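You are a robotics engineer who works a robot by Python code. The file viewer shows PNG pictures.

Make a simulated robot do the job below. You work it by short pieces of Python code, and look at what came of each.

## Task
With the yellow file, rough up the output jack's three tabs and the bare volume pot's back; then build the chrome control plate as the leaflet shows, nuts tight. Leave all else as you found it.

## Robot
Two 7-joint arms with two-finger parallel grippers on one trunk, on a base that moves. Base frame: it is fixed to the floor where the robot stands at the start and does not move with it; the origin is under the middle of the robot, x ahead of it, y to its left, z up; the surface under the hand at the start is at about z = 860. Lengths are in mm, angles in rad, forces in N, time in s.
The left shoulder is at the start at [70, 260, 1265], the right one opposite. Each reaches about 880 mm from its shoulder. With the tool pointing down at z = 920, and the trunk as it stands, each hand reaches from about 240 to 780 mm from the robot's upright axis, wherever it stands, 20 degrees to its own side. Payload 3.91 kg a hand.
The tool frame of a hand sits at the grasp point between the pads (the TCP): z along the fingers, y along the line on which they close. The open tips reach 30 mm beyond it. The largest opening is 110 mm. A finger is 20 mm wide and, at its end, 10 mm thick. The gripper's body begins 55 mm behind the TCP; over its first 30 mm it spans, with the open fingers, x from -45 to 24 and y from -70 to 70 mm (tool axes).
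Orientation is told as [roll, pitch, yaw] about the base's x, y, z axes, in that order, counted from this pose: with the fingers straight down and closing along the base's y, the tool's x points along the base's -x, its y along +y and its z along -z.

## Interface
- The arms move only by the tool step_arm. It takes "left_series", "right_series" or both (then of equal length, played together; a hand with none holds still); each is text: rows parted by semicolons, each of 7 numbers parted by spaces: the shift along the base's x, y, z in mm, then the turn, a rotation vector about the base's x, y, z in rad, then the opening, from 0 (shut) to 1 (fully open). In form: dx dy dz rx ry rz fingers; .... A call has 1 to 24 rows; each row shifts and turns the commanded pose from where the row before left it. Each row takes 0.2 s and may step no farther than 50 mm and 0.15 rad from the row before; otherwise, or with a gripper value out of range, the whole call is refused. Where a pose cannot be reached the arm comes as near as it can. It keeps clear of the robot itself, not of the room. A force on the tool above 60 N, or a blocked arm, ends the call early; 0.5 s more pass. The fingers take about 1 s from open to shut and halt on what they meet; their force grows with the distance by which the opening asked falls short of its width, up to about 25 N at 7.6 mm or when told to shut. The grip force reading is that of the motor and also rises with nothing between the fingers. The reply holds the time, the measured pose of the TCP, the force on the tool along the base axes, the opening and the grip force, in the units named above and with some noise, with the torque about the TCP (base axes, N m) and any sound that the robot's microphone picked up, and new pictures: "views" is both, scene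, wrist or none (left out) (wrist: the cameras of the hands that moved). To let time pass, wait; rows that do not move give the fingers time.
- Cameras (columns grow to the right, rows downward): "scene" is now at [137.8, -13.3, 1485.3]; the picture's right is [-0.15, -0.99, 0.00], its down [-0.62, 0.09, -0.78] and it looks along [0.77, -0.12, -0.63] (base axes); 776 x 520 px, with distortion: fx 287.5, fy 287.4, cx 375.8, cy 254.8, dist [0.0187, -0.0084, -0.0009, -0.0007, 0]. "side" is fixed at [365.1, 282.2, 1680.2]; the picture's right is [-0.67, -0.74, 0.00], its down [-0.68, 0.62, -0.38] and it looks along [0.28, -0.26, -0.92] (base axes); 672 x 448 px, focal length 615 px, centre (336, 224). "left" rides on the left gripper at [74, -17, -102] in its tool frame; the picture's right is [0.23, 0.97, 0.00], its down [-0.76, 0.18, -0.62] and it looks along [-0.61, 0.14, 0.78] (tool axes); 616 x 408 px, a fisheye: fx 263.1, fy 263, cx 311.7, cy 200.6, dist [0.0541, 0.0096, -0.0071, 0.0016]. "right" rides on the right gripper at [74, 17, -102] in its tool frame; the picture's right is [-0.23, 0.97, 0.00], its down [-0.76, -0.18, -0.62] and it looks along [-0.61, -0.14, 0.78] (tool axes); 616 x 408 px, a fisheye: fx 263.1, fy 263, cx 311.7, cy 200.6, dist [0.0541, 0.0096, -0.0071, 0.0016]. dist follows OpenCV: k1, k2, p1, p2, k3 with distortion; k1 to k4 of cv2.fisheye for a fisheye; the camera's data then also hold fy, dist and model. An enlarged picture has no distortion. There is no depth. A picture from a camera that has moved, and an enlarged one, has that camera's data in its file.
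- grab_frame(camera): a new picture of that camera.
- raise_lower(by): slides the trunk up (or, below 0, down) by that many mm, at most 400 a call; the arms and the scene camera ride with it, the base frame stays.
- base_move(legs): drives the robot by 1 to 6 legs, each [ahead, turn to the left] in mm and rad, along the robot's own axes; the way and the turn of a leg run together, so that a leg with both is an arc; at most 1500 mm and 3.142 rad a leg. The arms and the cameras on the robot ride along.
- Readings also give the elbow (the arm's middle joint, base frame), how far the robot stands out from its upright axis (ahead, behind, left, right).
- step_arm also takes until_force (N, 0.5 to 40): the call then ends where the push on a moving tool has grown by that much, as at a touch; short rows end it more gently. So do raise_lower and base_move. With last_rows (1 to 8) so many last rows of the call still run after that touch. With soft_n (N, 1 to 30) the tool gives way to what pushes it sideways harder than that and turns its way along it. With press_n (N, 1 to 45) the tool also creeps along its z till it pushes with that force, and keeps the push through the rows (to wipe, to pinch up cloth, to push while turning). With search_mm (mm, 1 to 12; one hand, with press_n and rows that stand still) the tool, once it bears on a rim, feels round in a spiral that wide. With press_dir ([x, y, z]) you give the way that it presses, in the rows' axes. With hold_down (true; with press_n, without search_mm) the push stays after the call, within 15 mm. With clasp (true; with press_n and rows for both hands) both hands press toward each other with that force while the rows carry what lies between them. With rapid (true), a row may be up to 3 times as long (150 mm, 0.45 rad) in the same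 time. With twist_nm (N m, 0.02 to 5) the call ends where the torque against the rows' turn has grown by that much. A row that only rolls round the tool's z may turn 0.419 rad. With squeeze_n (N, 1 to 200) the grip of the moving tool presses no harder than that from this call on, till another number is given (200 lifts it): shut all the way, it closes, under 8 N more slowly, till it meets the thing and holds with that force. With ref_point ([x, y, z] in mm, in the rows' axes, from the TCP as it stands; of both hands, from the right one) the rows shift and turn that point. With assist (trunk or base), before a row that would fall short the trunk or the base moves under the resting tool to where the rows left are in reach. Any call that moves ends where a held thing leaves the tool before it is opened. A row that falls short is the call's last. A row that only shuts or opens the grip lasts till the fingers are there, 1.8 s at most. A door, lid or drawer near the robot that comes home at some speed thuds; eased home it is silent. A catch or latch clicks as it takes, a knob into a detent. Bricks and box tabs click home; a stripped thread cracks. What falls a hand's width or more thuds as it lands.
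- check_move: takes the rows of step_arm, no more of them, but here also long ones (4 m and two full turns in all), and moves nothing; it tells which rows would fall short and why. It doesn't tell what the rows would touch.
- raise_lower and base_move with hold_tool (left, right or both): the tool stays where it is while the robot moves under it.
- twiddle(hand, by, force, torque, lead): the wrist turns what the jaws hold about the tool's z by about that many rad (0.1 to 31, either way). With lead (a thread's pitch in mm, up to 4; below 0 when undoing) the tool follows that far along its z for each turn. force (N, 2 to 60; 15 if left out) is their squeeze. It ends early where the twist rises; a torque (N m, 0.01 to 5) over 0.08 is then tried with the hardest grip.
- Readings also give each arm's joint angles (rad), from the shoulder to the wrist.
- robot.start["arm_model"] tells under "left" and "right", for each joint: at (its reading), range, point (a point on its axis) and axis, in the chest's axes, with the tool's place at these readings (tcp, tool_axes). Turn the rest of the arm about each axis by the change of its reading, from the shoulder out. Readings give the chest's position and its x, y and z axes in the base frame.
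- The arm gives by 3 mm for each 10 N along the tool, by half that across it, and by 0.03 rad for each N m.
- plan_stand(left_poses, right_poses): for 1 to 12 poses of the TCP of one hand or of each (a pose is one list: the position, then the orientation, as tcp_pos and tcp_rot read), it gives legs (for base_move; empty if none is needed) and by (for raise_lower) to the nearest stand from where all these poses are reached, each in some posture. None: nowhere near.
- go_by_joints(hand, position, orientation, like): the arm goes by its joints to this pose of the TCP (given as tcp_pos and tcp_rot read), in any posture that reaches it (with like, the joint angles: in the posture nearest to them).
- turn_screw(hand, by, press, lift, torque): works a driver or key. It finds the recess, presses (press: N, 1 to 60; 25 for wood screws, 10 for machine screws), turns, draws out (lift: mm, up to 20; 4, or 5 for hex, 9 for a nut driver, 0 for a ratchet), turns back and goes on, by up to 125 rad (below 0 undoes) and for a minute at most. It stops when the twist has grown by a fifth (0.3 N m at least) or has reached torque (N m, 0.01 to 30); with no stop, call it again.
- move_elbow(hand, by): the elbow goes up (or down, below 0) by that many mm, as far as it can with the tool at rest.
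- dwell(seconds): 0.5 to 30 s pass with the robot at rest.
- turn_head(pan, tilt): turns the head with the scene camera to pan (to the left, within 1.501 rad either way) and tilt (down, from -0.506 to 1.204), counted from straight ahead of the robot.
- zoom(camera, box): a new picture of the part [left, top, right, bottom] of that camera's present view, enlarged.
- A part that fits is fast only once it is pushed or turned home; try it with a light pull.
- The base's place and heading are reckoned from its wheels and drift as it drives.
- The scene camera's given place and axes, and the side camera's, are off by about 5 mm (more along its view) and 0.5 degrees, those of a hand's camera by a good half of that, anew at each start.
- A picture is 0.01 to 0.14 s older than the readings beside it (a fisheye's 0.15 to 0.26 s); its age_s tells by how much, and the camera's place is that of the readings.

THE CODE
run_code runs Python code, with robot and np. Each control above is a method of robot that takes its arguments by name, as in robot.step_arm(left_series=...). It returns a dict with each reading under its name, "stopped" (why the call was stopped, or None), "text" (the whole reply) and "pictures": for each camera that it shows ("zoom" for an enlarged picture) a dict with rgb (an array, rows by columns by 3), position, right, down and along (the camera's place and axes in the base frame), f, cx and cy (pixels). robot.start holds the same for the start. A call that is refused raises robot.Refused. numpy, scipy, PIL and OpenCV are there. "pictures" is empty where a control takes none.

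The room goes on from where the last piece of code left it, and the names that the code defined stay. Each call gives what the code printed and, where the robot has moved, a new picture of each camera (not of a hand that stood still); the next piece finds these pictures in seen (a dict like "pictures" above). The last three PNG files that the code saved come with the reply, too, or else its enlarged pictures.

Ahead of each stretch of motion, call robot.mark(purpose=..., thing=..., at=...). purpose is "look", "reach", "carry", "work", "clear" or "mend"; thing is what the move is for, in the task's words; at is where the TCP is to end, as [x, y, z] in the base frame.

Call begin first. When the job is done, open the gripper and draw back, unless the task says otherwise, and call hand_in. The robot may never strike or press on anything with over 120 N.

Request:
begin()

```text
The code runs in /workdir/runs/start0.
clock: 0.0
left_tcp_pos: [501.8, 335.9, 1088.2]
left_tcp_rot: [0.0, 0.001, 0.001]
left_force: [0.0, 0.2, 0.4]
left_ft_torque: [-0.03, -0.02, 0.01]
left_opening: 110.1
left_gripper_force: 0.1
left_joint angles: [-0.817, 2.545, 0.595, 1.927, -0.913, 0.407, 2.731]
left_elbow: [321.6, 458.2, 1467.3]
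right_tcp_pos: [373.8, -102.5, 1032.7]
right_tcp_rot: [-0.001, 0.0, 0.0]
right_force: [0.2, 0.1, -0.3]
right_ft_torque: [0.02, 0.0, 0.01]
right_opening: 110.0
right_gripper_force: 0.1
right_joint angles: [1.726, 0.258, -1.625, 2.295, -1.459, 0.103, -2.676]
right_elbow: [438.4, -325.1, 1319.7]
trunk travel left (down, up): [-775.0, 165.0]
robot x, y, heading: [1.2, 0.5, -0.002]
stands out: [552.0, 284.0, 540.0, 396.0]
chest position: [0.3, -0.2, 1264.2]
chest axes: [[1.0, 0.0, -0.0002], [0.0, 1.0, -0.0001], [0.0002, 0.0001, 1.0]]
head pan, tilt: [-0.152, 0.675]
at 0 s; pictures: scene, right, left, side
```

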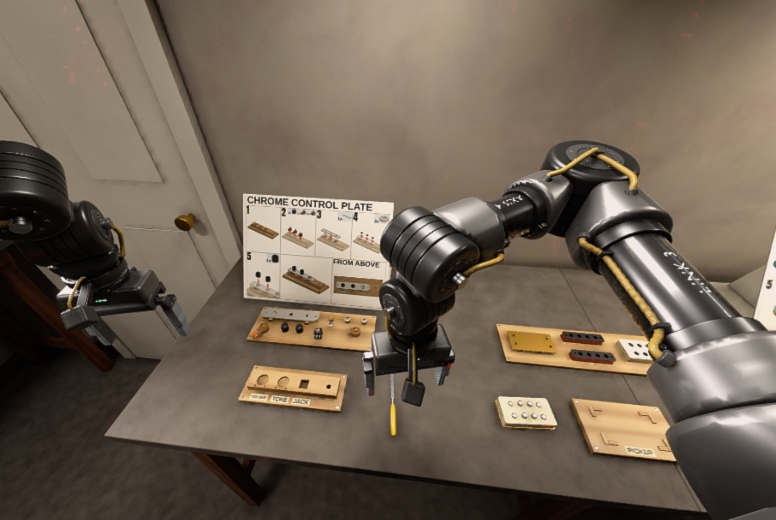

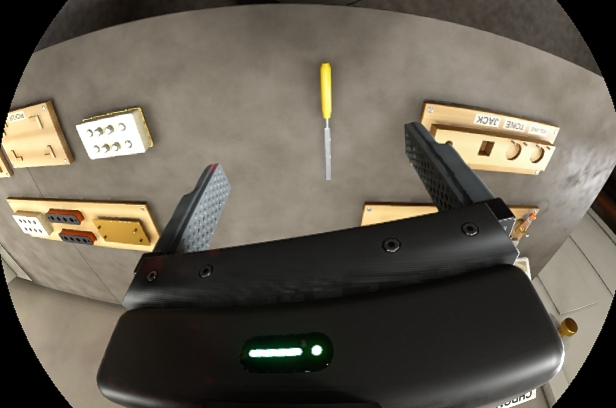

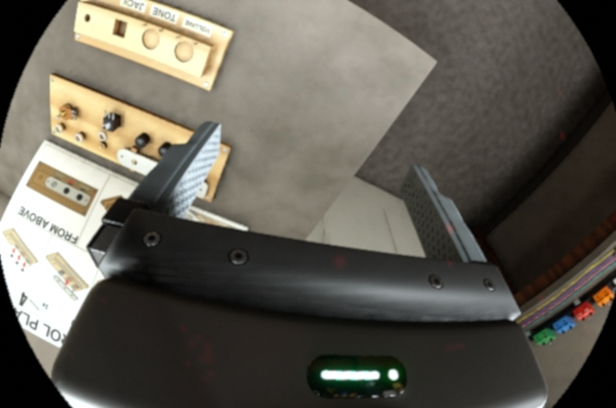

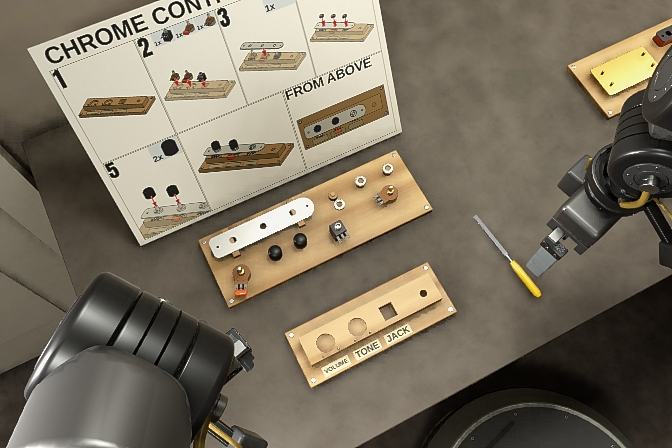

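```python
import pickle, os
from PIL import Image
print(robot.start.keys())
print(robot.start['arm_model'])
def sv(p,name):
    Image.fromarray(p['rgb']).save(name)
r=robot.zoom(camera='scene',box=[236,185,400,310]); sv(r['pictures']['zoom'],'z1.png'); print(r['text'])
r=robot.zoom(camera='side',box=[20,0,240,250]); sv(r['pictures']['zoom'],'z2.png')
r=robot.zoom(camera='side',box=[190,0,410,200]); sv(r['pictures']['zoom'],'z3.png')
print({k:v for k,v in r['pictures']['zoom'].items() if k!='rgb'}, r['pictures']['zoom']['rgb'].shape)
```

```text
dict_keys(['stopped', 'text', 'clock', 'left_tcp_pos', 'left_tcp_rot', 'left_force', 'left_ft_torque', 'left_opening', 'left_gripper_force', 'left_joint angles', 'left_elbow', 'right_tcp_pos', 'right_tcp_rot', 'right_force', 'right_ft_torque', 'right_opening', 'right_gripper_force', 'right_joint angles', 'right_elbow', 'trunk travel left (down, up)', 'robot x, y, heading', 'stands out', 'chest position', 'chest axes', 'head pan, tilt', 'pictures', 'arm_model'])
{'left': {'at': [-0.81699, 2.54417, 0.59481, 1.92667, -0.91368, 0.40614, 2.73214], 'range': [[-1.15192, 2.96706], [-0.40143, 2.56563], [-2.56563, 2.56563], [0.03491, 2.51327], [-1.46608, 1.46608], [-2.00713, 2.00713], [-3.00197, 3.00197]], 'point': [[69.8, 187.7, 0.1], [69.8, 260.0, 0.1], [138.2, 323.9, 64.4], [322.6, 458.5, 202.3], [473.3, 323.6, 84.3], [501.4, 335.8, 13.1], [501.4, 335.8, -41.9]], 'axis': [[0.0, -1.0, -0.0001], [0.6845, 0.0001, -0.729], [-0.6028, -0.5624, -0.566], [0.0439, 0.6849, -0.7273], [-0.8426, -0.3657, -0.3953], [-0.3981, 0.9173, 0.0], [-0.0003, -0.0001, 1.0]], 'slides': [False, False, False, False, False, False, False], 'tcp': [501.4, 335.8, -176.9], 'tool_axes': [[-1.0, 0.0, -0.0003], [0.0, 1.0, 0.0001], [0.0003, 0.0001, -1.0]]}, 'right': {'at':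 [1.72648, 0.25848, -1.6249, 2.29458, -1.45997, 0.10332, -2.67507], 'range': [[-1.15192, 2.96706], [-0.40143, 2.56563], [-2.56563, 2.56563], [0.03491, 2.51327], [-1.46608, 1.46608], [-2.00713, 2.00713], [-3.00197, 3.00197]], 'point': [[69.8, -187.9, 0.1], [69.8, -260.3, 0.1], [178.2, -289.3, 17.1], [439.2, -327.1, 56.4], [365.4, -106.1, 34.2], [372.5, -102.4, -42.9], [372.5, -102.4, -97.9]], 'axis': [[0.0, -1.0, -0.0001], [0.1552, 0.0001, -0.9879], [0.955, -0.2557, 0.15], [-0.1413, 0.0522, 0.9886], [0.8882, 0.4476, 0.1033], [-0.45, 0.893, 0.0005], [0.0, 0.0005, -1.0]], 'slides': [False, False, False, False, False, False, False], 'tcp': [372.5, -102.3, -232.9], 'tool_axes': [[-1.0, -0.0003, 0.0], [-0.0003, 1.0, 0.0005], [0.0, 0.0005, -1.0]]}}
4.16 times; it has an f, cx and cy of its own
{'position': array([ 365.1,  282.2, 1680.2]), 'right': array([-0.6709, -0.7416,  0.    ]), 'down': array([-0.6849,  0.6196, -0.3835]), 'along': array([ 0.2844, -0.2573, -0.9235]), 'f': 1378.6, 'cx': 416.6, 'cy': 501.8, 'age_s': 0.075} (448, 672, 3)
at 0 s; pictures: z1.png, z2.png, z3.png
```

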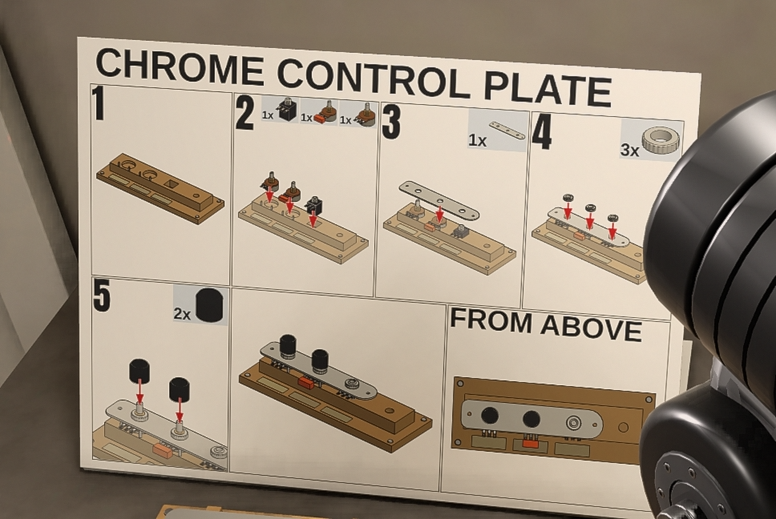

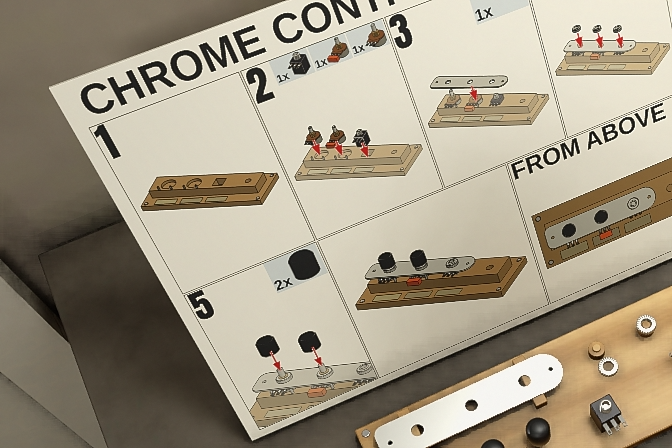

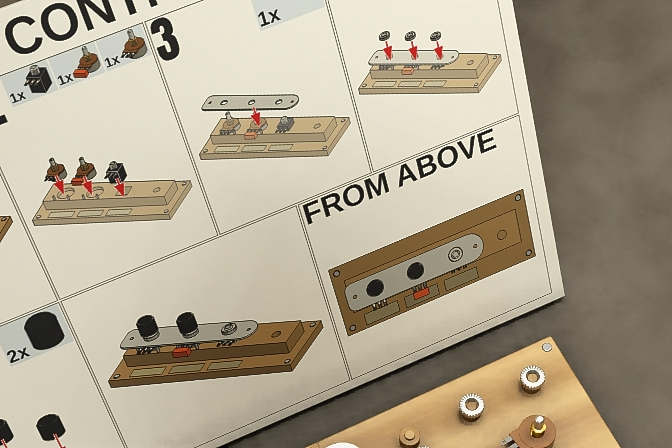

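```python
Z={}
def zz(cam,box,name):
    r=robot.zoom(camera=cam,box=box); p=r['pictures']['zoom']; Z[name]=p; sv(p,name+'.png'); return p
zz('side',[305,150,425,250],'a1');zz('side',[195,190,325,310],'a2');zz('side',[280,255,465,395],'a3')
```

```text
at 0 s; pictures: a1.png, a2.png, a3.png
```

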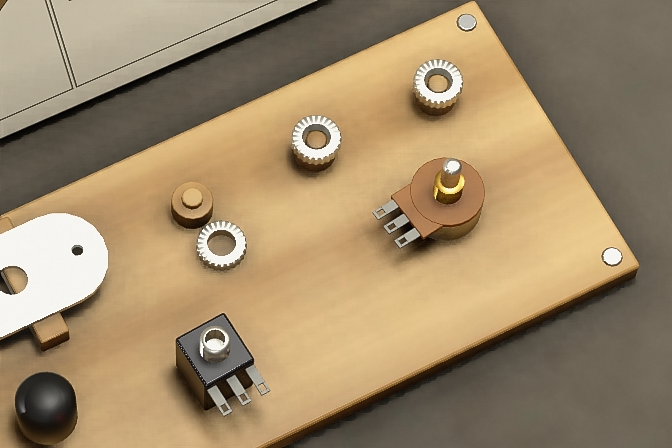

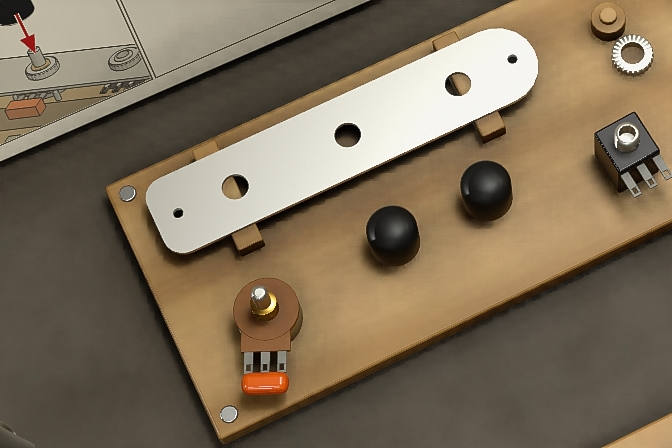

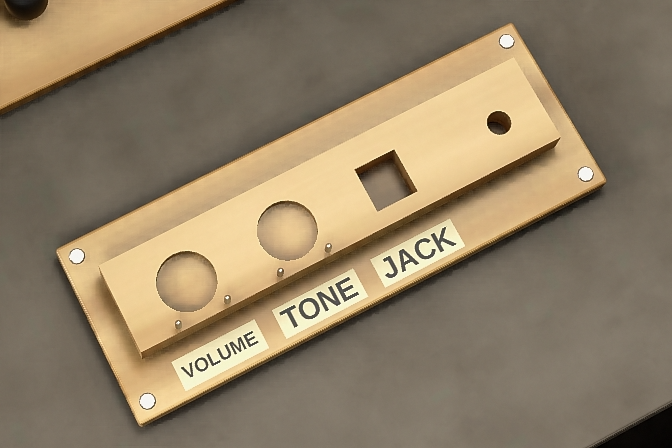

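```python
zz('scene',[280,200,350,260],'b1');zz('scene',[300,295,390,360],'b2');zz('scene',[236,295,326,360],'b3')
```

```text
at 0 s; pictures: b1.png, b2.png, b3.png
```

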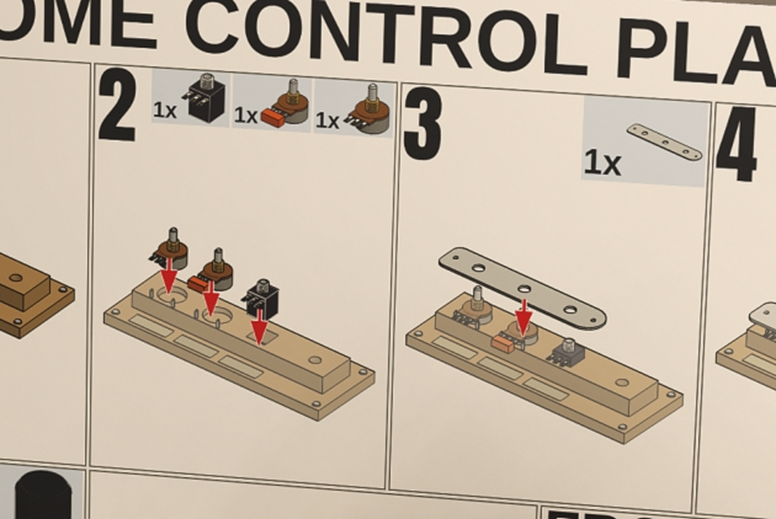

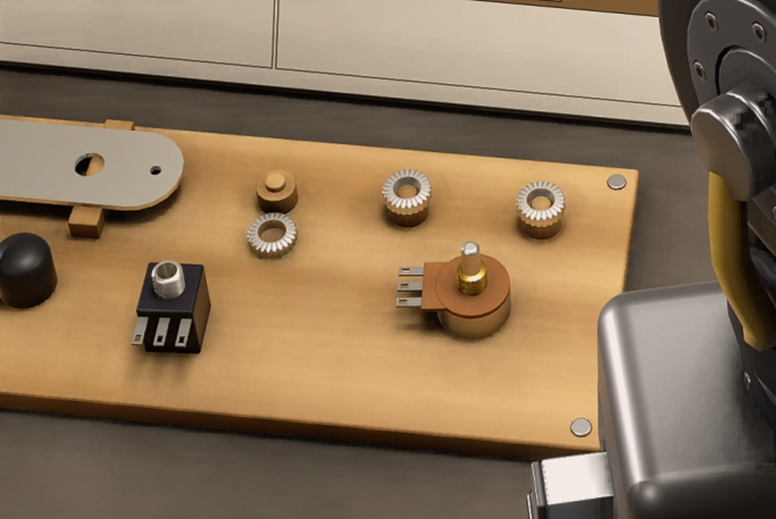

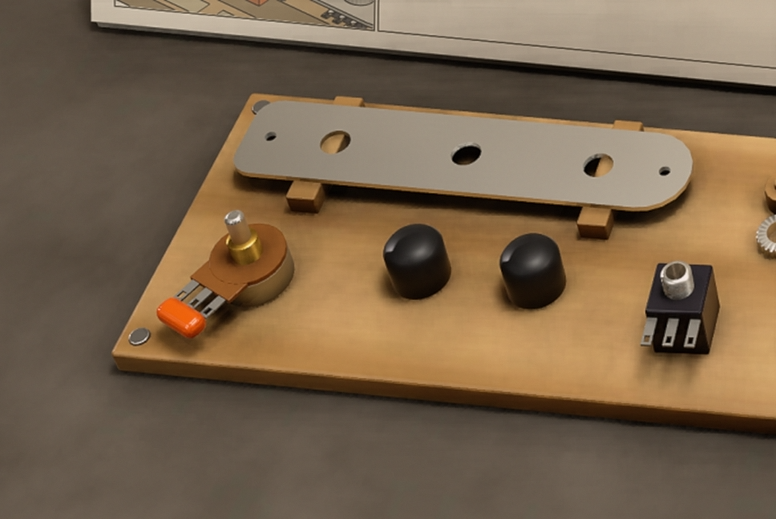

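```python
zz('side',[320,210,365,250],'c1');zz('side',[365,175,410,215],'c2');zz('side',[460,205,560,305],'c3')
```

```text
at 0 s; pictures: c1.png, c2.png, c3.png
```

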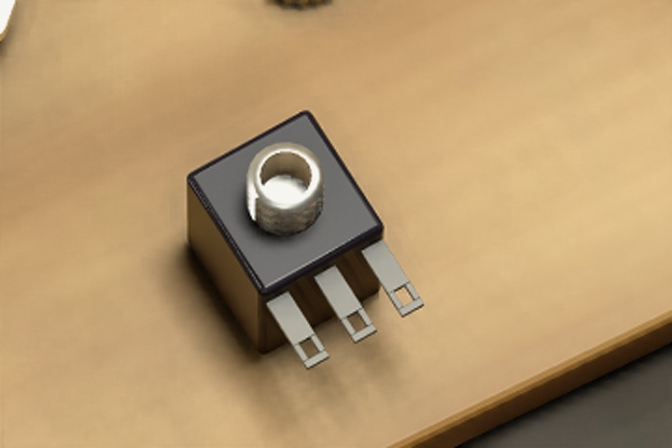

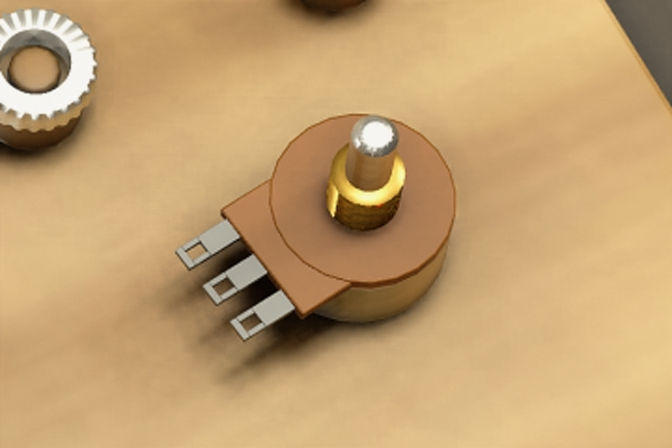

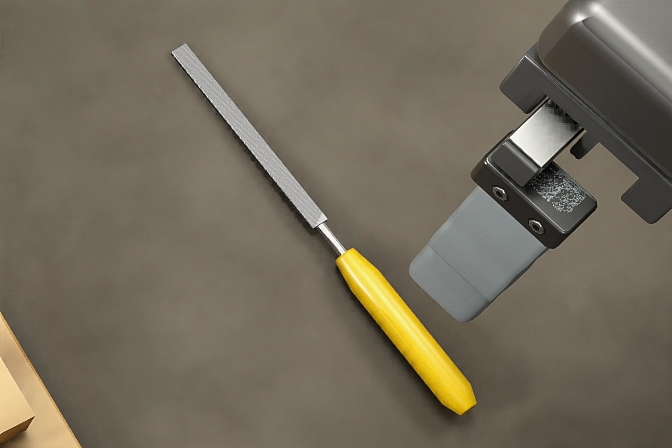

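```python
zz('scene',[235,355,355,420],'d1');zz('scene',[350,365,440,445],'d2');zz('scene',[280,255,385,305],'d3')
```

```text
at 0 s; pictures: d1.png, d2.png, d3.png
```

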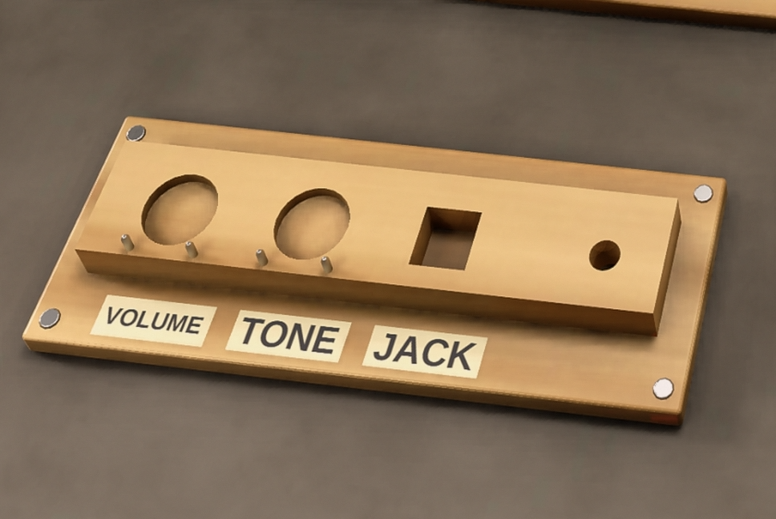

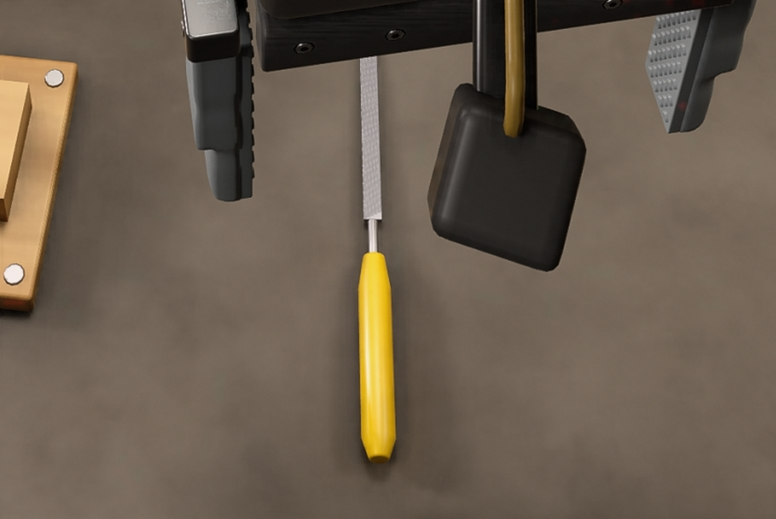

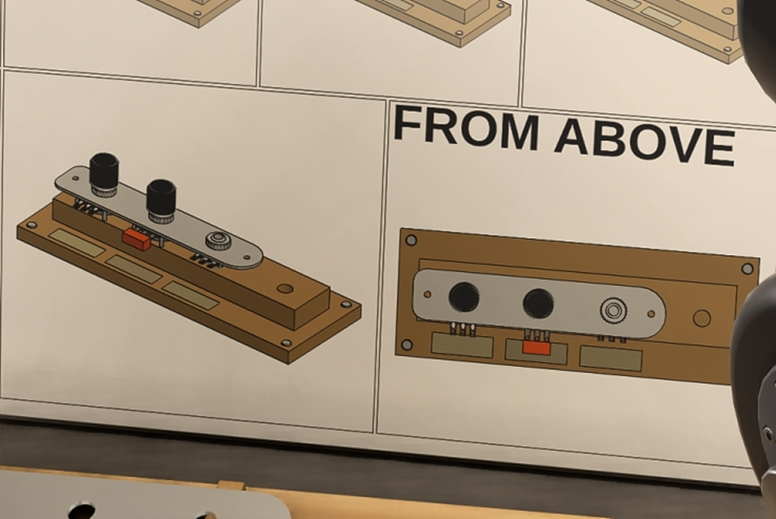

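```python
zz('left',[65,0,245,100],'e1');zz('left',[45,70,185,180],'e2');zz('right',[410,90,570,185],'e3')
for k in ['e1','e2','e3','a1','d1']:
    print(k,{a:v for a,v in Z[k].items() if a!='rgb'},Z[k]['rgb'].shape)
for k,p in robot.start['pictures'].items(): print(k,{a:v for a,v in p.items() if a!='rgb'})
```

```text
e1 {'position': array([ 428.9,  319.4, 1191. ]), 'right': array([-0.2267,  0.974 ,  0.0013]), 'down': array([0.7622, 0.1765, 0.6229]), 'along': array([ 0.6064,  0.1422, -0.7823]), 'f': 328.5, 'cx': 704.4, 'cy': 704.4, 'age_s': 0.214} (616, 616, 3)
e2 {'position': array([ 428.9,  319.4, 1191. ]), 'right': array([-0.2267,  0.974 ,  0.0013]), 'down': array([0.7622, 0.1765, 0.6229]), 'along': array([ 0.6064,  0.1422, -0.7823]), 'f': 567.6, 'cx': 908.6, 'cy': 554.3, 'age_s': 0.214} (616, 616, 3)
e3 {'position': array([ 299.3,  -86.2, 1134.1]), 'right': array([ 2.272e-01,  9.738e-01, -3.000e-04]), 'down': array([ 0.7609, -0.1774,  0.6241]), 'along': array([ 0.6078, -0.1421, -0.7813]), 'f': 576.0, 'cx': -224.3, 'cy': 505.6, 'age_s': 0.225} (616, 616, 3)
a1 {'position': array([ 365.1,  282.2, 1680.2]), 'right': array([-0.6709, -0.7416,  0.    ]), 'down': array([-0.6849,  0.6196, -0.3835]), 'along': array([ 0.2844, -0.2573, -0.9235]), 'f': 2757.1, 'cx': 206.1, 'cy': 331.5, 'age_s': 0.075} (448, 672, 3)
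d1 {'position': array([ 137.8,  -13.3, 1485.3]), 'right': array([-1.514e-01, -9.885e-01,  1.000e-04]), 'down': array([-0.6181,  0.0946, -0.7804]), 'along': array([ 0.7714, -0.1183, -0.6253]), 'f': 1869.4, 'cx': 910.0, 'cy': -599.8, 'age_s': 0.037} (519, 776, 3)
scene {'position': array([ 137.8,  -13.3, 1485.3]), 'right': array([-1.514e-01, -9.885e-01,  1.000e-04]), 'down': array([-0.6181,  0.0946, -0.7804]), 'along': array([ 0.7714, -0.1183, -0.6253]), 'f': 287.5, 'cx': 375.8, 'cy': 254.8, 'fy': 287.4, 'dist': array([ 0.0187, -0.0084, -0.0009, -0.0007,  0.    ]), 'model': 'radial', 'age_s': 0.037}
right {'position': array([ 299.3,  -86.2, 1134.1]), 'right': array([ 2.272e-01,  9.738e-01, -3.000e-04]), 'down': array([ 0.7609, -0.1774,  0.6241]), 'along': array([ 0.6078, -0.1421, -0.7813]), 'f': 263.1, 'cx': 311.7, 'cy': 200.6, 'fy': 263.0, 'dist': array([ 0.0541,  0.0096, -0.0071,  0.0016]), 'model': 'fisheye', 'age_s': 0.225}
left {'position': array([ 428.9,  319.4, 1191. ]), 'right': array([-0.2267,  0.974 ,  0.0013]), 'down': array([0.7622, 0.1765, 0.6229]), 'along': array([ 0.6064,  0.1422, -0.7823]), 'f': 263.1, 'cx': 311.7, 'cy': 200.6, 'fy': 263.0, 'dist': array([ 0.0541,  0.0096, -0.0071,  0.0016]), 'model': 'fisheye', 'age_s': 0.214}
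side {'position': array([ 365.1,  282.2, 1680.2]), 'right': array([-0.6709, -0.7416,  0.    ]), 'down': array([-0.6849,  0.6196, -0.3835]), 'along': array([ 0.2844, -0.2573, -0.9235]), 'f': 615.4, 'cx': 336.0, 'cy': 224.0, 'age_s': 0.075}
at 0 s; pictures: e1.png, e2.png, e3.png
```

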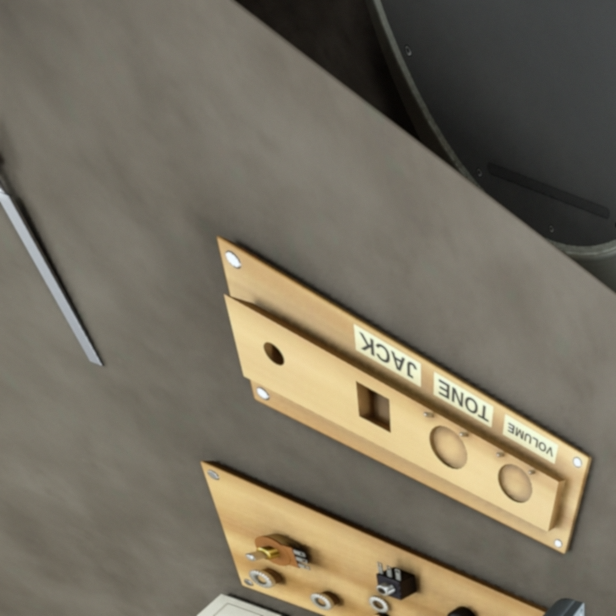

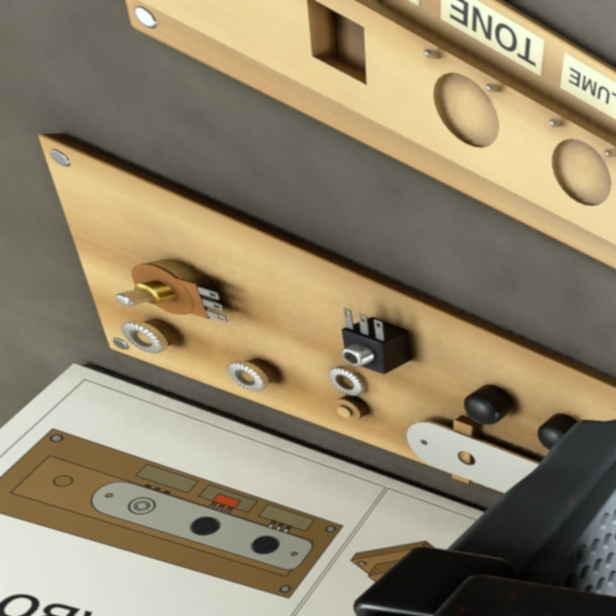

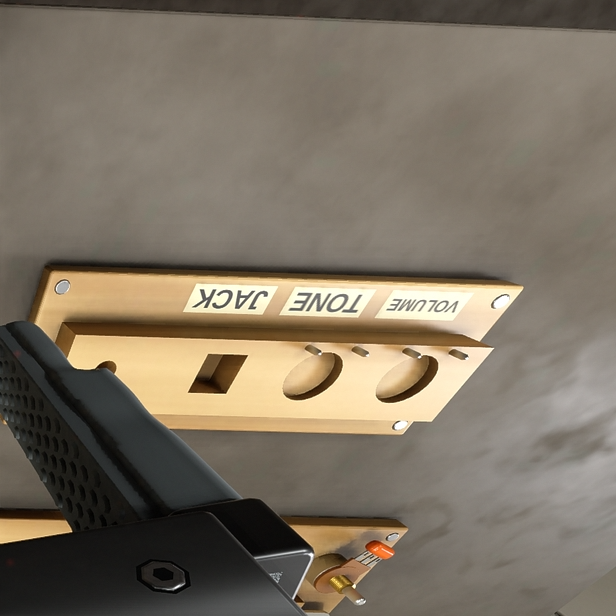

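```python
lib = r'''
import numpy as np, cv2
from scipy.spatial.transform import Rotation as Rot
from scipy.optimize import least_squares
from PIL import Image
R0=np.array([[-1,0,0],[0,1,0],[0,0,-1.]])
def rpy2R(rpy): return Rot.from_euler('xyz',rpy).as_matrix()@R0
def R2rpy(R): return Rot.from_matrix(R@R0.T).as_euler('xyz')
def camR(p):
    M=np.array([p['right'],p['down'],p['along']]).T
    u,s,vt=np.linalg.svd(M); return u@vt
def campose(p,c):
    R=camR(p); t=np.array(p['position'],float)
    return R@Rot.from_rotvec(c[3:6]).as_matrix(), t+R@c[:3]
def proj(p,X,c=np.zeros(6)):
    R,t=campose(p,c); q=(np.atleast_2d(X)-t)@R
    if p.get('model')=='fisheye':
        r=np.hypot(q[:,0],q[:,1]); th=np.arctan2(r,q[:,2]); k=p['dist']
        td=th*(1+k[0]*th**2+k[1]*th**4+k[2]*th**6+k[3]*th**8); s=td/np.maximum(r,1e-9)
        return np.c_[p['f']*q[:,0]*s+p['cx'],p['fy']*q[:,1]*s+p['cy']]
    x=q[:,0]/q[:,2]; y=q[:,1]/q[:,2]
    if p.get('model')=='radial':
        k1,k2,p1,p2,k3=p['dist']; r2=x*x+y*y; g=1+k1*r2+k2*r2**2+k3*r2**3
        x,y=x*g+2*p1*x*y+p2*(r2+2*x*x), y*g+p1*(r2+2*y*y)+2*p2*x*y
    return np.c_[p['f']*x+p['cx'],p.get('fy',p['f'])*y+p['cy']]
def ray(p,uv,c=np.zeros(6)):
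    R,t=campose(p,c); d=R@np.array([(uv[0]-p['cx'])/p['f'],(uv[1]-p['cy'])/p['f'],1]); return t,d/np.linalg.norm(d)
def onz(p,uv,z,c=np.zeros(6)):
    t,d=ray(p,uv,c); return t+d*(z-t[2])/d[2]
def tri(rays):
    A=np.zeros((3,3));b=np.zeros(3)
    for t,d in rays:
        M=np.eye(3)-np.outer(d,d);A+=M;b+=M@t
    return np.linalg.solve(A,b)
'''
open('lib.py','w').write(lib); exec(lib)
np.set_printoptions(precision=2,suppress=True,linewidth=160)
CAM={'a':'side','c':'side','b':'scene','d':'scene'}
for k in Z: Z[k]['cam']=CAM.get(k[0])
Z['e1']['cam']=Z['e2']['cam']='left';Z['e3']['cam']='right'
OBS={
'J_FL':dict(a3=(77,256),d1=(136,132),e1=(558,544),e3=(399,425)),
'J_NL':dict(a3=(147,401),d1=(49,317),e1=(577,462),e3=(501,301)),
'J_FR':dict(a3=(506,41),d1=(703,193),e1=(263,394),e2=(146,16)),
'J_NR':dict(a3=(585,174),d1=(663,388),e1=(233,259),e3=(62,287)),
'hole':dict(a3=(498.5,123),d1=(604,255),e1=(274,353)),
'jp_FL':dict(a3=(355,168),d1=(428,207),e3=(227,393),e1=(391,432)),
'jp_FR':dict(a3=(395,150),d1=(482,211),e3=(187,392),e1=(359,415)),
'jp_NR':dict(a3=(417,192),d1=(466,270),e3=(207,354),e1=(357,382)),
'jp_NL':dict(a3=(378,211),d1=(409,265),e3=(248,355),e1=(388,399)),
'vp':dict(a3=(186.5,281.5),d1=(180,209),e3=(406,379),e1=(515,483)),
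'tp':dict(a3=(287,230.5),d1=(312,223.5),e3=(312,376),e1=(448,447)),
'B_FR':dict(a3=(515,57),d1=(680,198),e1=(244,376)),
'B_NR':dict(a3=(560,138),d1=(658,314),e1=(224,294),e3=(63,323)),
'B_NL':dict(a3=(141,352),d1=(75,249),e3=(494,347)),
'P_FR':dict(a1=(466,22),b2=(616,182),e2=(121,344)),
'P_NR':dict(a1=(612,257),b2=(580,427),e2=(60,158)),
'P_NL':dict(a2=(228,414),b3=(139,336),e3=(392,537)),
'nut1':dict(a1=(221,243),b2=(272,232),e2=(347,381)),
'nut2':dict(a1=(316,138),b2=(407,188),e2=(246,376)),
'nut3':dict(a1=(438,81),b2=(540,200),e2=(143,337)),
'post1':dict(a1=(192,197),b2=(276,181),e2=(344,411)),
'vshaft':dict(c2=(374,134),b2=(470,248),e2=(123,299)),
'tshaft':dict(a2=(259,294),b3=(234,217),e3=(360,600)),
'jtop':dict(c1=(285,177),b2=(167,272),e2=(352,355)),
'ph_R':dict(a2=(458,83),b3=(598,164),e2=(466,458)),
'ph_M':dict(a2=(347,134),b3=(466,153)),
'ph_L':dict(a2=(235,186),b3=(335,141)),
'ps_R':dict(a2=(512,59),b3=(664,171),e2=(424,442)),
'ps_L':dict(a2=(178,213),b3=(271,136)),
'jc_FL':dict(c1=(187,176),b2=(149,262)),
'jc_FR':dict(c1=(308,110),b2=(204,264)),
'jc_NR':dict(c1=(384,229),b2=(194,313)),
'jc_NL':dict(c1=(262,295),b2=(137,311)),
'jt_L':dict(c1=(318,362),b2=(137,345),e2=(378,320)),
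'jt_M':dict(c1=(365,336),b2=(159,346),e2=(363,314)),
'jt_R':dict(c1=(413,311),b2=(181,346),e2=(348,308)),
'vl_1':dict(c2=(182,260),b2=(399,271),e2=(227,319)),
'vl_2':dict(c2=(209,296),b2=(398,286),e2=(223,308)),
'vl_3':dict(c2=(237,331),b2=(396,302),e2=(219,296)),
'f_tip':dict(c3=(179,48),e1=(98,364)),
'f_heel':dict(c3=(320,223),d2=(373,219),e1=(5,194)),
'f_hfront':dict(c3=(345,255),d2=(374,256)),
'f_hend':dict(c3=(467,408),d2=(379,458)),
'cap':dict(a2=(265,383),b3=(181,316),e3=(380,549)),
}
CN=['side','scene','left','right']
C={k:np.zeros(6) for k in CN}
def BA(verbose=True):
    global C,PT
    names=list(OBS)
    X0=[tri([ray(Z[v],uv,C[Z[v]['cam']]) for v,uv in OBS[n].items()]) for n in names]
    def res(x):
        c={k:x[6*i:6*i+6]*np.array([1,1,1,.001,.001,.001]) for i,k in enumerate(CN)}
        X=x[24:].reshape(-1,3); out=[]
        for k in CN:
            s=(4,0.007) if k in('side','scene') else (2.2,0.004)
            out+=list(c[k][:3]/s[0])+list(c[k][3:]/s[1])
        for n,P in zip(names,X):
            for v,uv in OBS[n].items(): out+=list((proj(Z[v],P,c[Z[v]['cam']])[0]-uv)/1.0)
        return np.array(out)
    x0=np.r_[np.concatenate([C[k]/np.array([1,1,1,.001,.001,.001]) for k in CN]),np.ravel(X0)]
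    s=least_squares(res,x0,loss='soft_l1')
    C={k:s.x[6*i:6*i+6]*np.array([1,1,1,.001,.001,.001]) for i,k in enumerate(CN)}
    PT=dict(zip(names,s.x[24:].reshape(-1,3)))
    if verbose:
        for k in CN: print(k,C[k][:3],C[k][3:]*1000)
        for n in names: print(n,PT[n],{v:round(float(np.linalg.norm(proj(Z[v],PT[n],C[Z[v]['cam']])[0]-uv)),1) for v,uv in OBS[n].items()})
BA()
```

```text
side [ 2.23  0.37 -1.02] [-4.28  2.08 -3.4 ]
scene [-0.26  0.46 -8.37] [ 3.68  1.82 -0.82]
left [-2.18  0.02  5.09] [ 0.33  1.41 -1.27]
right [ 1.48  0.15 -0.92] [0.26 1.18 1.24]
J_FL [530.98 206.42 865.83] {'a3': 1.0, 'd1': 0.3, 'e1': 0.8, 'e3': 0.4}
J_NL [466.65 223.69 866.21] {'a3': 0.3, 'd1': 0.3, 'e1': 0.1, 'e3': 0.2}
J_FR [477.18   6.7  866.08] {'a3': 0.7, 'd1': 0.1, 'e1': 0.6, 'e2': 0.9}
J_NR [413.08  23.8  866.45] {'a3': 0.6, 'd1': 0.3, 'e1': 0.4, 'e3': 0.3}
hole [451.6   40.1  882.25] {'a3': 0.5, 'd1': 0.1, 'e1': 0.4}
jp_FL [477.56  98.73 882.15] {'a3': 1.8, 'd1': 0.7, 'e3': 1.4, 'e1': 0.9}
jp_FR [472.76  80.43 882.18] {'a3': 0.8, 'd1': 1.0, 'e3': 0.3, 'e1': 0.6}
jp_NR [453.99  85.62 881.23] {'a3': 1.0, 'd1': 0.9, 'e3': 0.9, 'e1': 0.6}
jp_NL [458.36 103.78 882.29] {'a3': 0.5, 'd1': 1.4, 'e3': 0.5, 'e1': 0.7}
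vp [489.56 181.51 881.71] {'a3': 0.1, 'd1': 0.1, 'e3': 0.1, 'e1': 0.3}
tp [477.49 136.86 881.95] {'a3': 0.5, 'd1': 0.1, 'e3': 0.2, 'e1': 0.4}
B_FR [468.02  14.11 881.27] {'a3': 0.7, 'd1': 0.3, 'e1': 0.4}
B_NR [429.97  23.43 879.95] {'a3': 3.3, 'd1': 1.4, 'e1': 1.1, 'e3': 12.3}
B_NL [480.55 213.93 881.8 ] {'a3': 0.2, 'd1': 0.2, 'e3': 0.1}
P_FR [634.93 -84.71 865.54] {'a1': 0.4, 'b2': 0.6, 'e2': 0.6}
P_NR [541.48 -59.65 866.09] {'a1': 0.2, 'b2': 0.2, 'e2': 0.7}
P_NL [621.29 237.21 865.36] {'a2': 0.1, 'b3': 0.3, 'e3': 0.5}
nut1 [628.69  32.   868.56] {'a1': 0.5, 'b2': 0.3, 'e2': 0.5}
nut2 [633.   -13.63 877.3 ] {'a1': 0.5, 'b2': 0.7, 'e2': 0.6}
nut3 [621.5  -57.25 877.17] {'a1': 0.3, 'b2': 0.3, 'e2': 0.9}
post1 [644.94  29.71 874.82] {'a1': 0.3, 'b2': 0.2, 'e2': 0.3}
vshaft [590.54 -31.58 897.02] {'c2': 0.5, 'b2': 0.8, 'e2': 0.8}
tshaft [638.87 203.13 896.46] {'a2': 0.3, 'b3': 0.6, 'e3': 0.9}
jtop [597.22  63.15 894.8 ] {'c1': 0.4, 'b2': 0.5, 'e2': 1.5}
ph_R [661.48  91.97 875.67] {'a2': 0.3, 'b3': 0.4, 'e2': 0.3}
ph_M [673.75 136.73 874.93] {'a2': 0.5, 'b3': 0.4}
ph_L [685.35 181.36 875.48] {'a2': 0.3, 'b3': 0.3}
ps_R [655.4   69.89 875.37] {'a2': 0.2, 'b3': 0.5, 'e2': 0.7}
ps_L [691.53 203.67 874.7 ] {'a2': 0.1, 'b3': 0.1}
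jc_FL [607.77  69.99 887.2 ] {'c1': 0.1, 'b2': 0.3}
jc_FR [604.4   52.75 886.98] {'c1': 0.3, 'b2': 0.7}
jc_NR [586.51  56.2  886.09] {'c1': 0.4, 'b2': 1.3}
jc_NL [589.9   73.53 886.64] {'c1': 0.0, 'b2': 0.0}
jt_L [579.42  73.64 883.98] {'c1': 0.2, 'b2': 0.8, 'e2': 0.3}
jt_M [578.15  66.94 883.72] {'c1': 0.3, 'b2': 0.6, 'e2': 0.3}
jt_R [576.67  60.29 883.77] {'c1': 0.2, 'b2': 0.6, 'e2': 0.4}
vl_1 [599.92  -8.67 877.19] {'c2': 0.2, 'b2': 0.1, 'e2': 0.6}
vl_2 [593.93  -7.78 877.25] {'c2': 0.4, 'b2': 0.6, 'e2': 0.8}
vl_3 [587.92  -6.96 877.38] {'c2': 0.4, 'b2': 0.5, 'e2': 0.7}
f_tip [ 487.2  -106.9   856.01] {'c3': 0.3, 'e1': 0.6}
f_heel [415.6  -94.16 859.65] {'c3': 0.4, 'd2': 0.3, 'e1': 0.6}
f_hfront [403.22 -91.75 861.01] {'c3': 0.6, 'd2': 0.6}
f_hend [344.78 -81.61 862.4 ] {'c3': 0.4, 'd2': 0.4}
cap [617.8  220.76 876.92] {'a2': 0.1, 'b3': 0.3, 'e3': 0.5}
at 0 s; pictures: none, as the robot has not moved
```

```python
for cam in ['left','right']:
    P=[];A=[]
    for i in range(5):
        r=robot.grab_frame(camera=cam); p=r['pictures'][cam]; P.append(p['position']);A.append(p['along'])
    print(cam,np.array(P),np.array(A)*1000)
print(r.keys(), r['text'])
def zz(cam,box,name):
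    r=robot.zoom(camera=cam,box=[int(round(b)) for b in box]); p=r['pictures']['zoom']; p['cam']=cam; Z[name]=p; sv(p,name+'.png'); return p
zz('right',[170,140,250,220],'r_f1');zz('right',[385,105,465,185],'r_f2');zz('side',[315,310,385,360],'pins')
```

```text
left [[ 428.9  319.4 1191. ]
 [ 428.9  319.4 1191. ]
 [ 428.9  319.4 1191. ]
 [ 428.9  319.4 1191. ]
 [ 428.9  319.4 1191. ]] [[ 606.4  142.2 -782.3]
 [ 606.4  142.2 -782.3]
 [ 606.4  142.2 -782.3]
 [ 606.4  142.2 -782.3]
 [ 606.4  142.2 -782.3]]
right [[ 299.3  -86.2 1134.1]
 [ 299.3  -86.2 1134.1]
 [ 299.3  -86.2 1134.1]
 [ 299.3  -86.2 1134.1]
 [ 299.3  -86.2 1134.1]] [[ 607.8 -142.1 -781.3]
 [ 607.8 -142.1 -781.3]
 [ 607.8 -142.1 -781.3]
 [ 607.8 -142.1 -781.3]
 [ 607.8 -142.1 -781.3]]
dict_keys(['stopped', 'text', 'taken', 'pictures']) taken
at 0 s; pictures: r_f1.png, r_f2.png, pins.png
```

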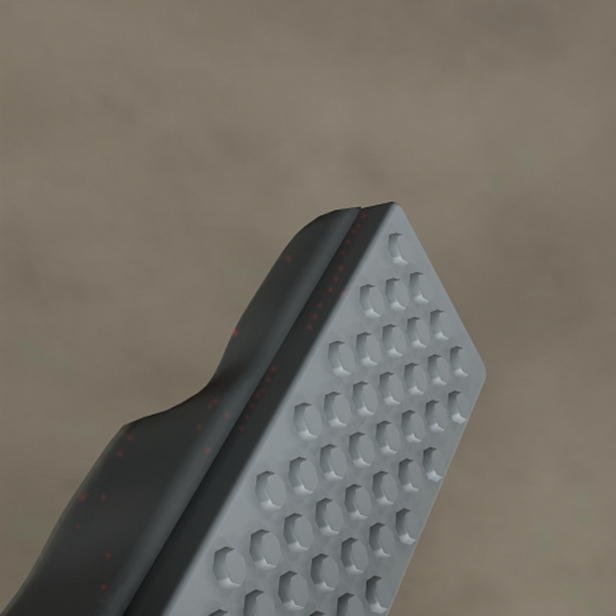

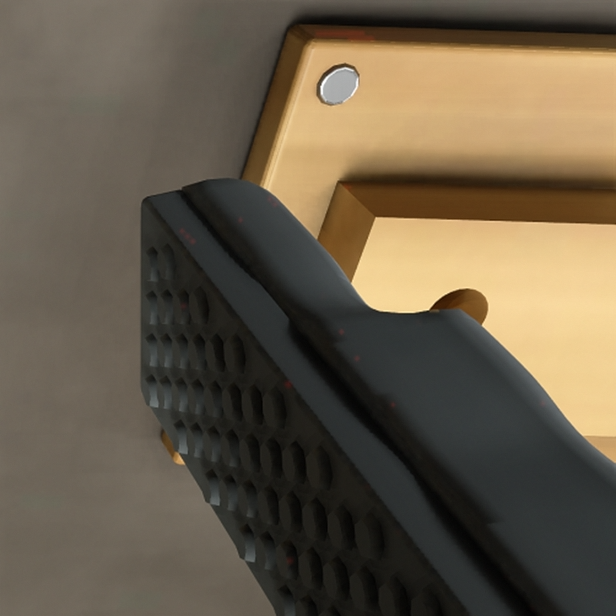

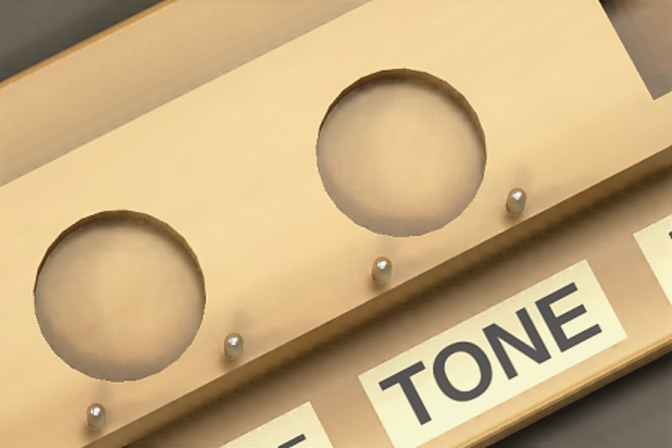

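```python
S=robot.start
def camtool(hand):
    s=1 if hand=='right' else -1
    return np.array([74,17*s,-102.])
for h in ['left','right']:
    p=S['pictures'][h]; R=rpy2R(S[h+'_tcp_rot']); t=np.array(S[h+'_tcp_pos'])
    print(h,R.T@(p['position']-t)); print((R.T@camR(p)).T*1000)
t=np.array(S['right_tcp_pos']);R=rpy2R(S['right_tcp_rot'])
for n,y,uvs in [('r_f1',-55,[(398,203),(486,374)]),('r_f2',55,[(142,200),(141,398)])]:
    for x,uv in zip((10,-10),uvs):
        print(n,uv,proj(Z[n],t+R@np.array([x,y,30])), R.T@(onz(Z[n],uv,t[2]-30)-t))
zz('left',[175,105,255,185],'l_f1');zz('left',[385,145,465,225],'l_f2');zz('right',[290,50,370,190],'r_file')
```

```text
left [  73.02  -16.43 -102.73]
[[ 225.7   974.2    -1.1 ]
 [-761.7   175.76 -623.63]
 [-607.34  141.59  781.72]]
right [  74.5    16.2  -101.42]
[[-227.25  973.84   -0.67]
 [-760.91 -177.99 -623.97]
 [-607.76 -141.28  781.45]]
r_f1 (398, 203) [[405.67 228.65]] [ 12.51 -54.53  30.05]
r_f1 (486, 374) [[499.45 405.55]] [ -6.31 -54.73  30.05]
r_f2 (142, 200) [[157.09 224.72]] [12.55 53.73 29.95]
r_f2 (141, 398) [[155.8  426.11]] [-6.65 53.64 29.95]
at 0 s; pictures: l_f1.png, l_f2.png, r_file.png
```

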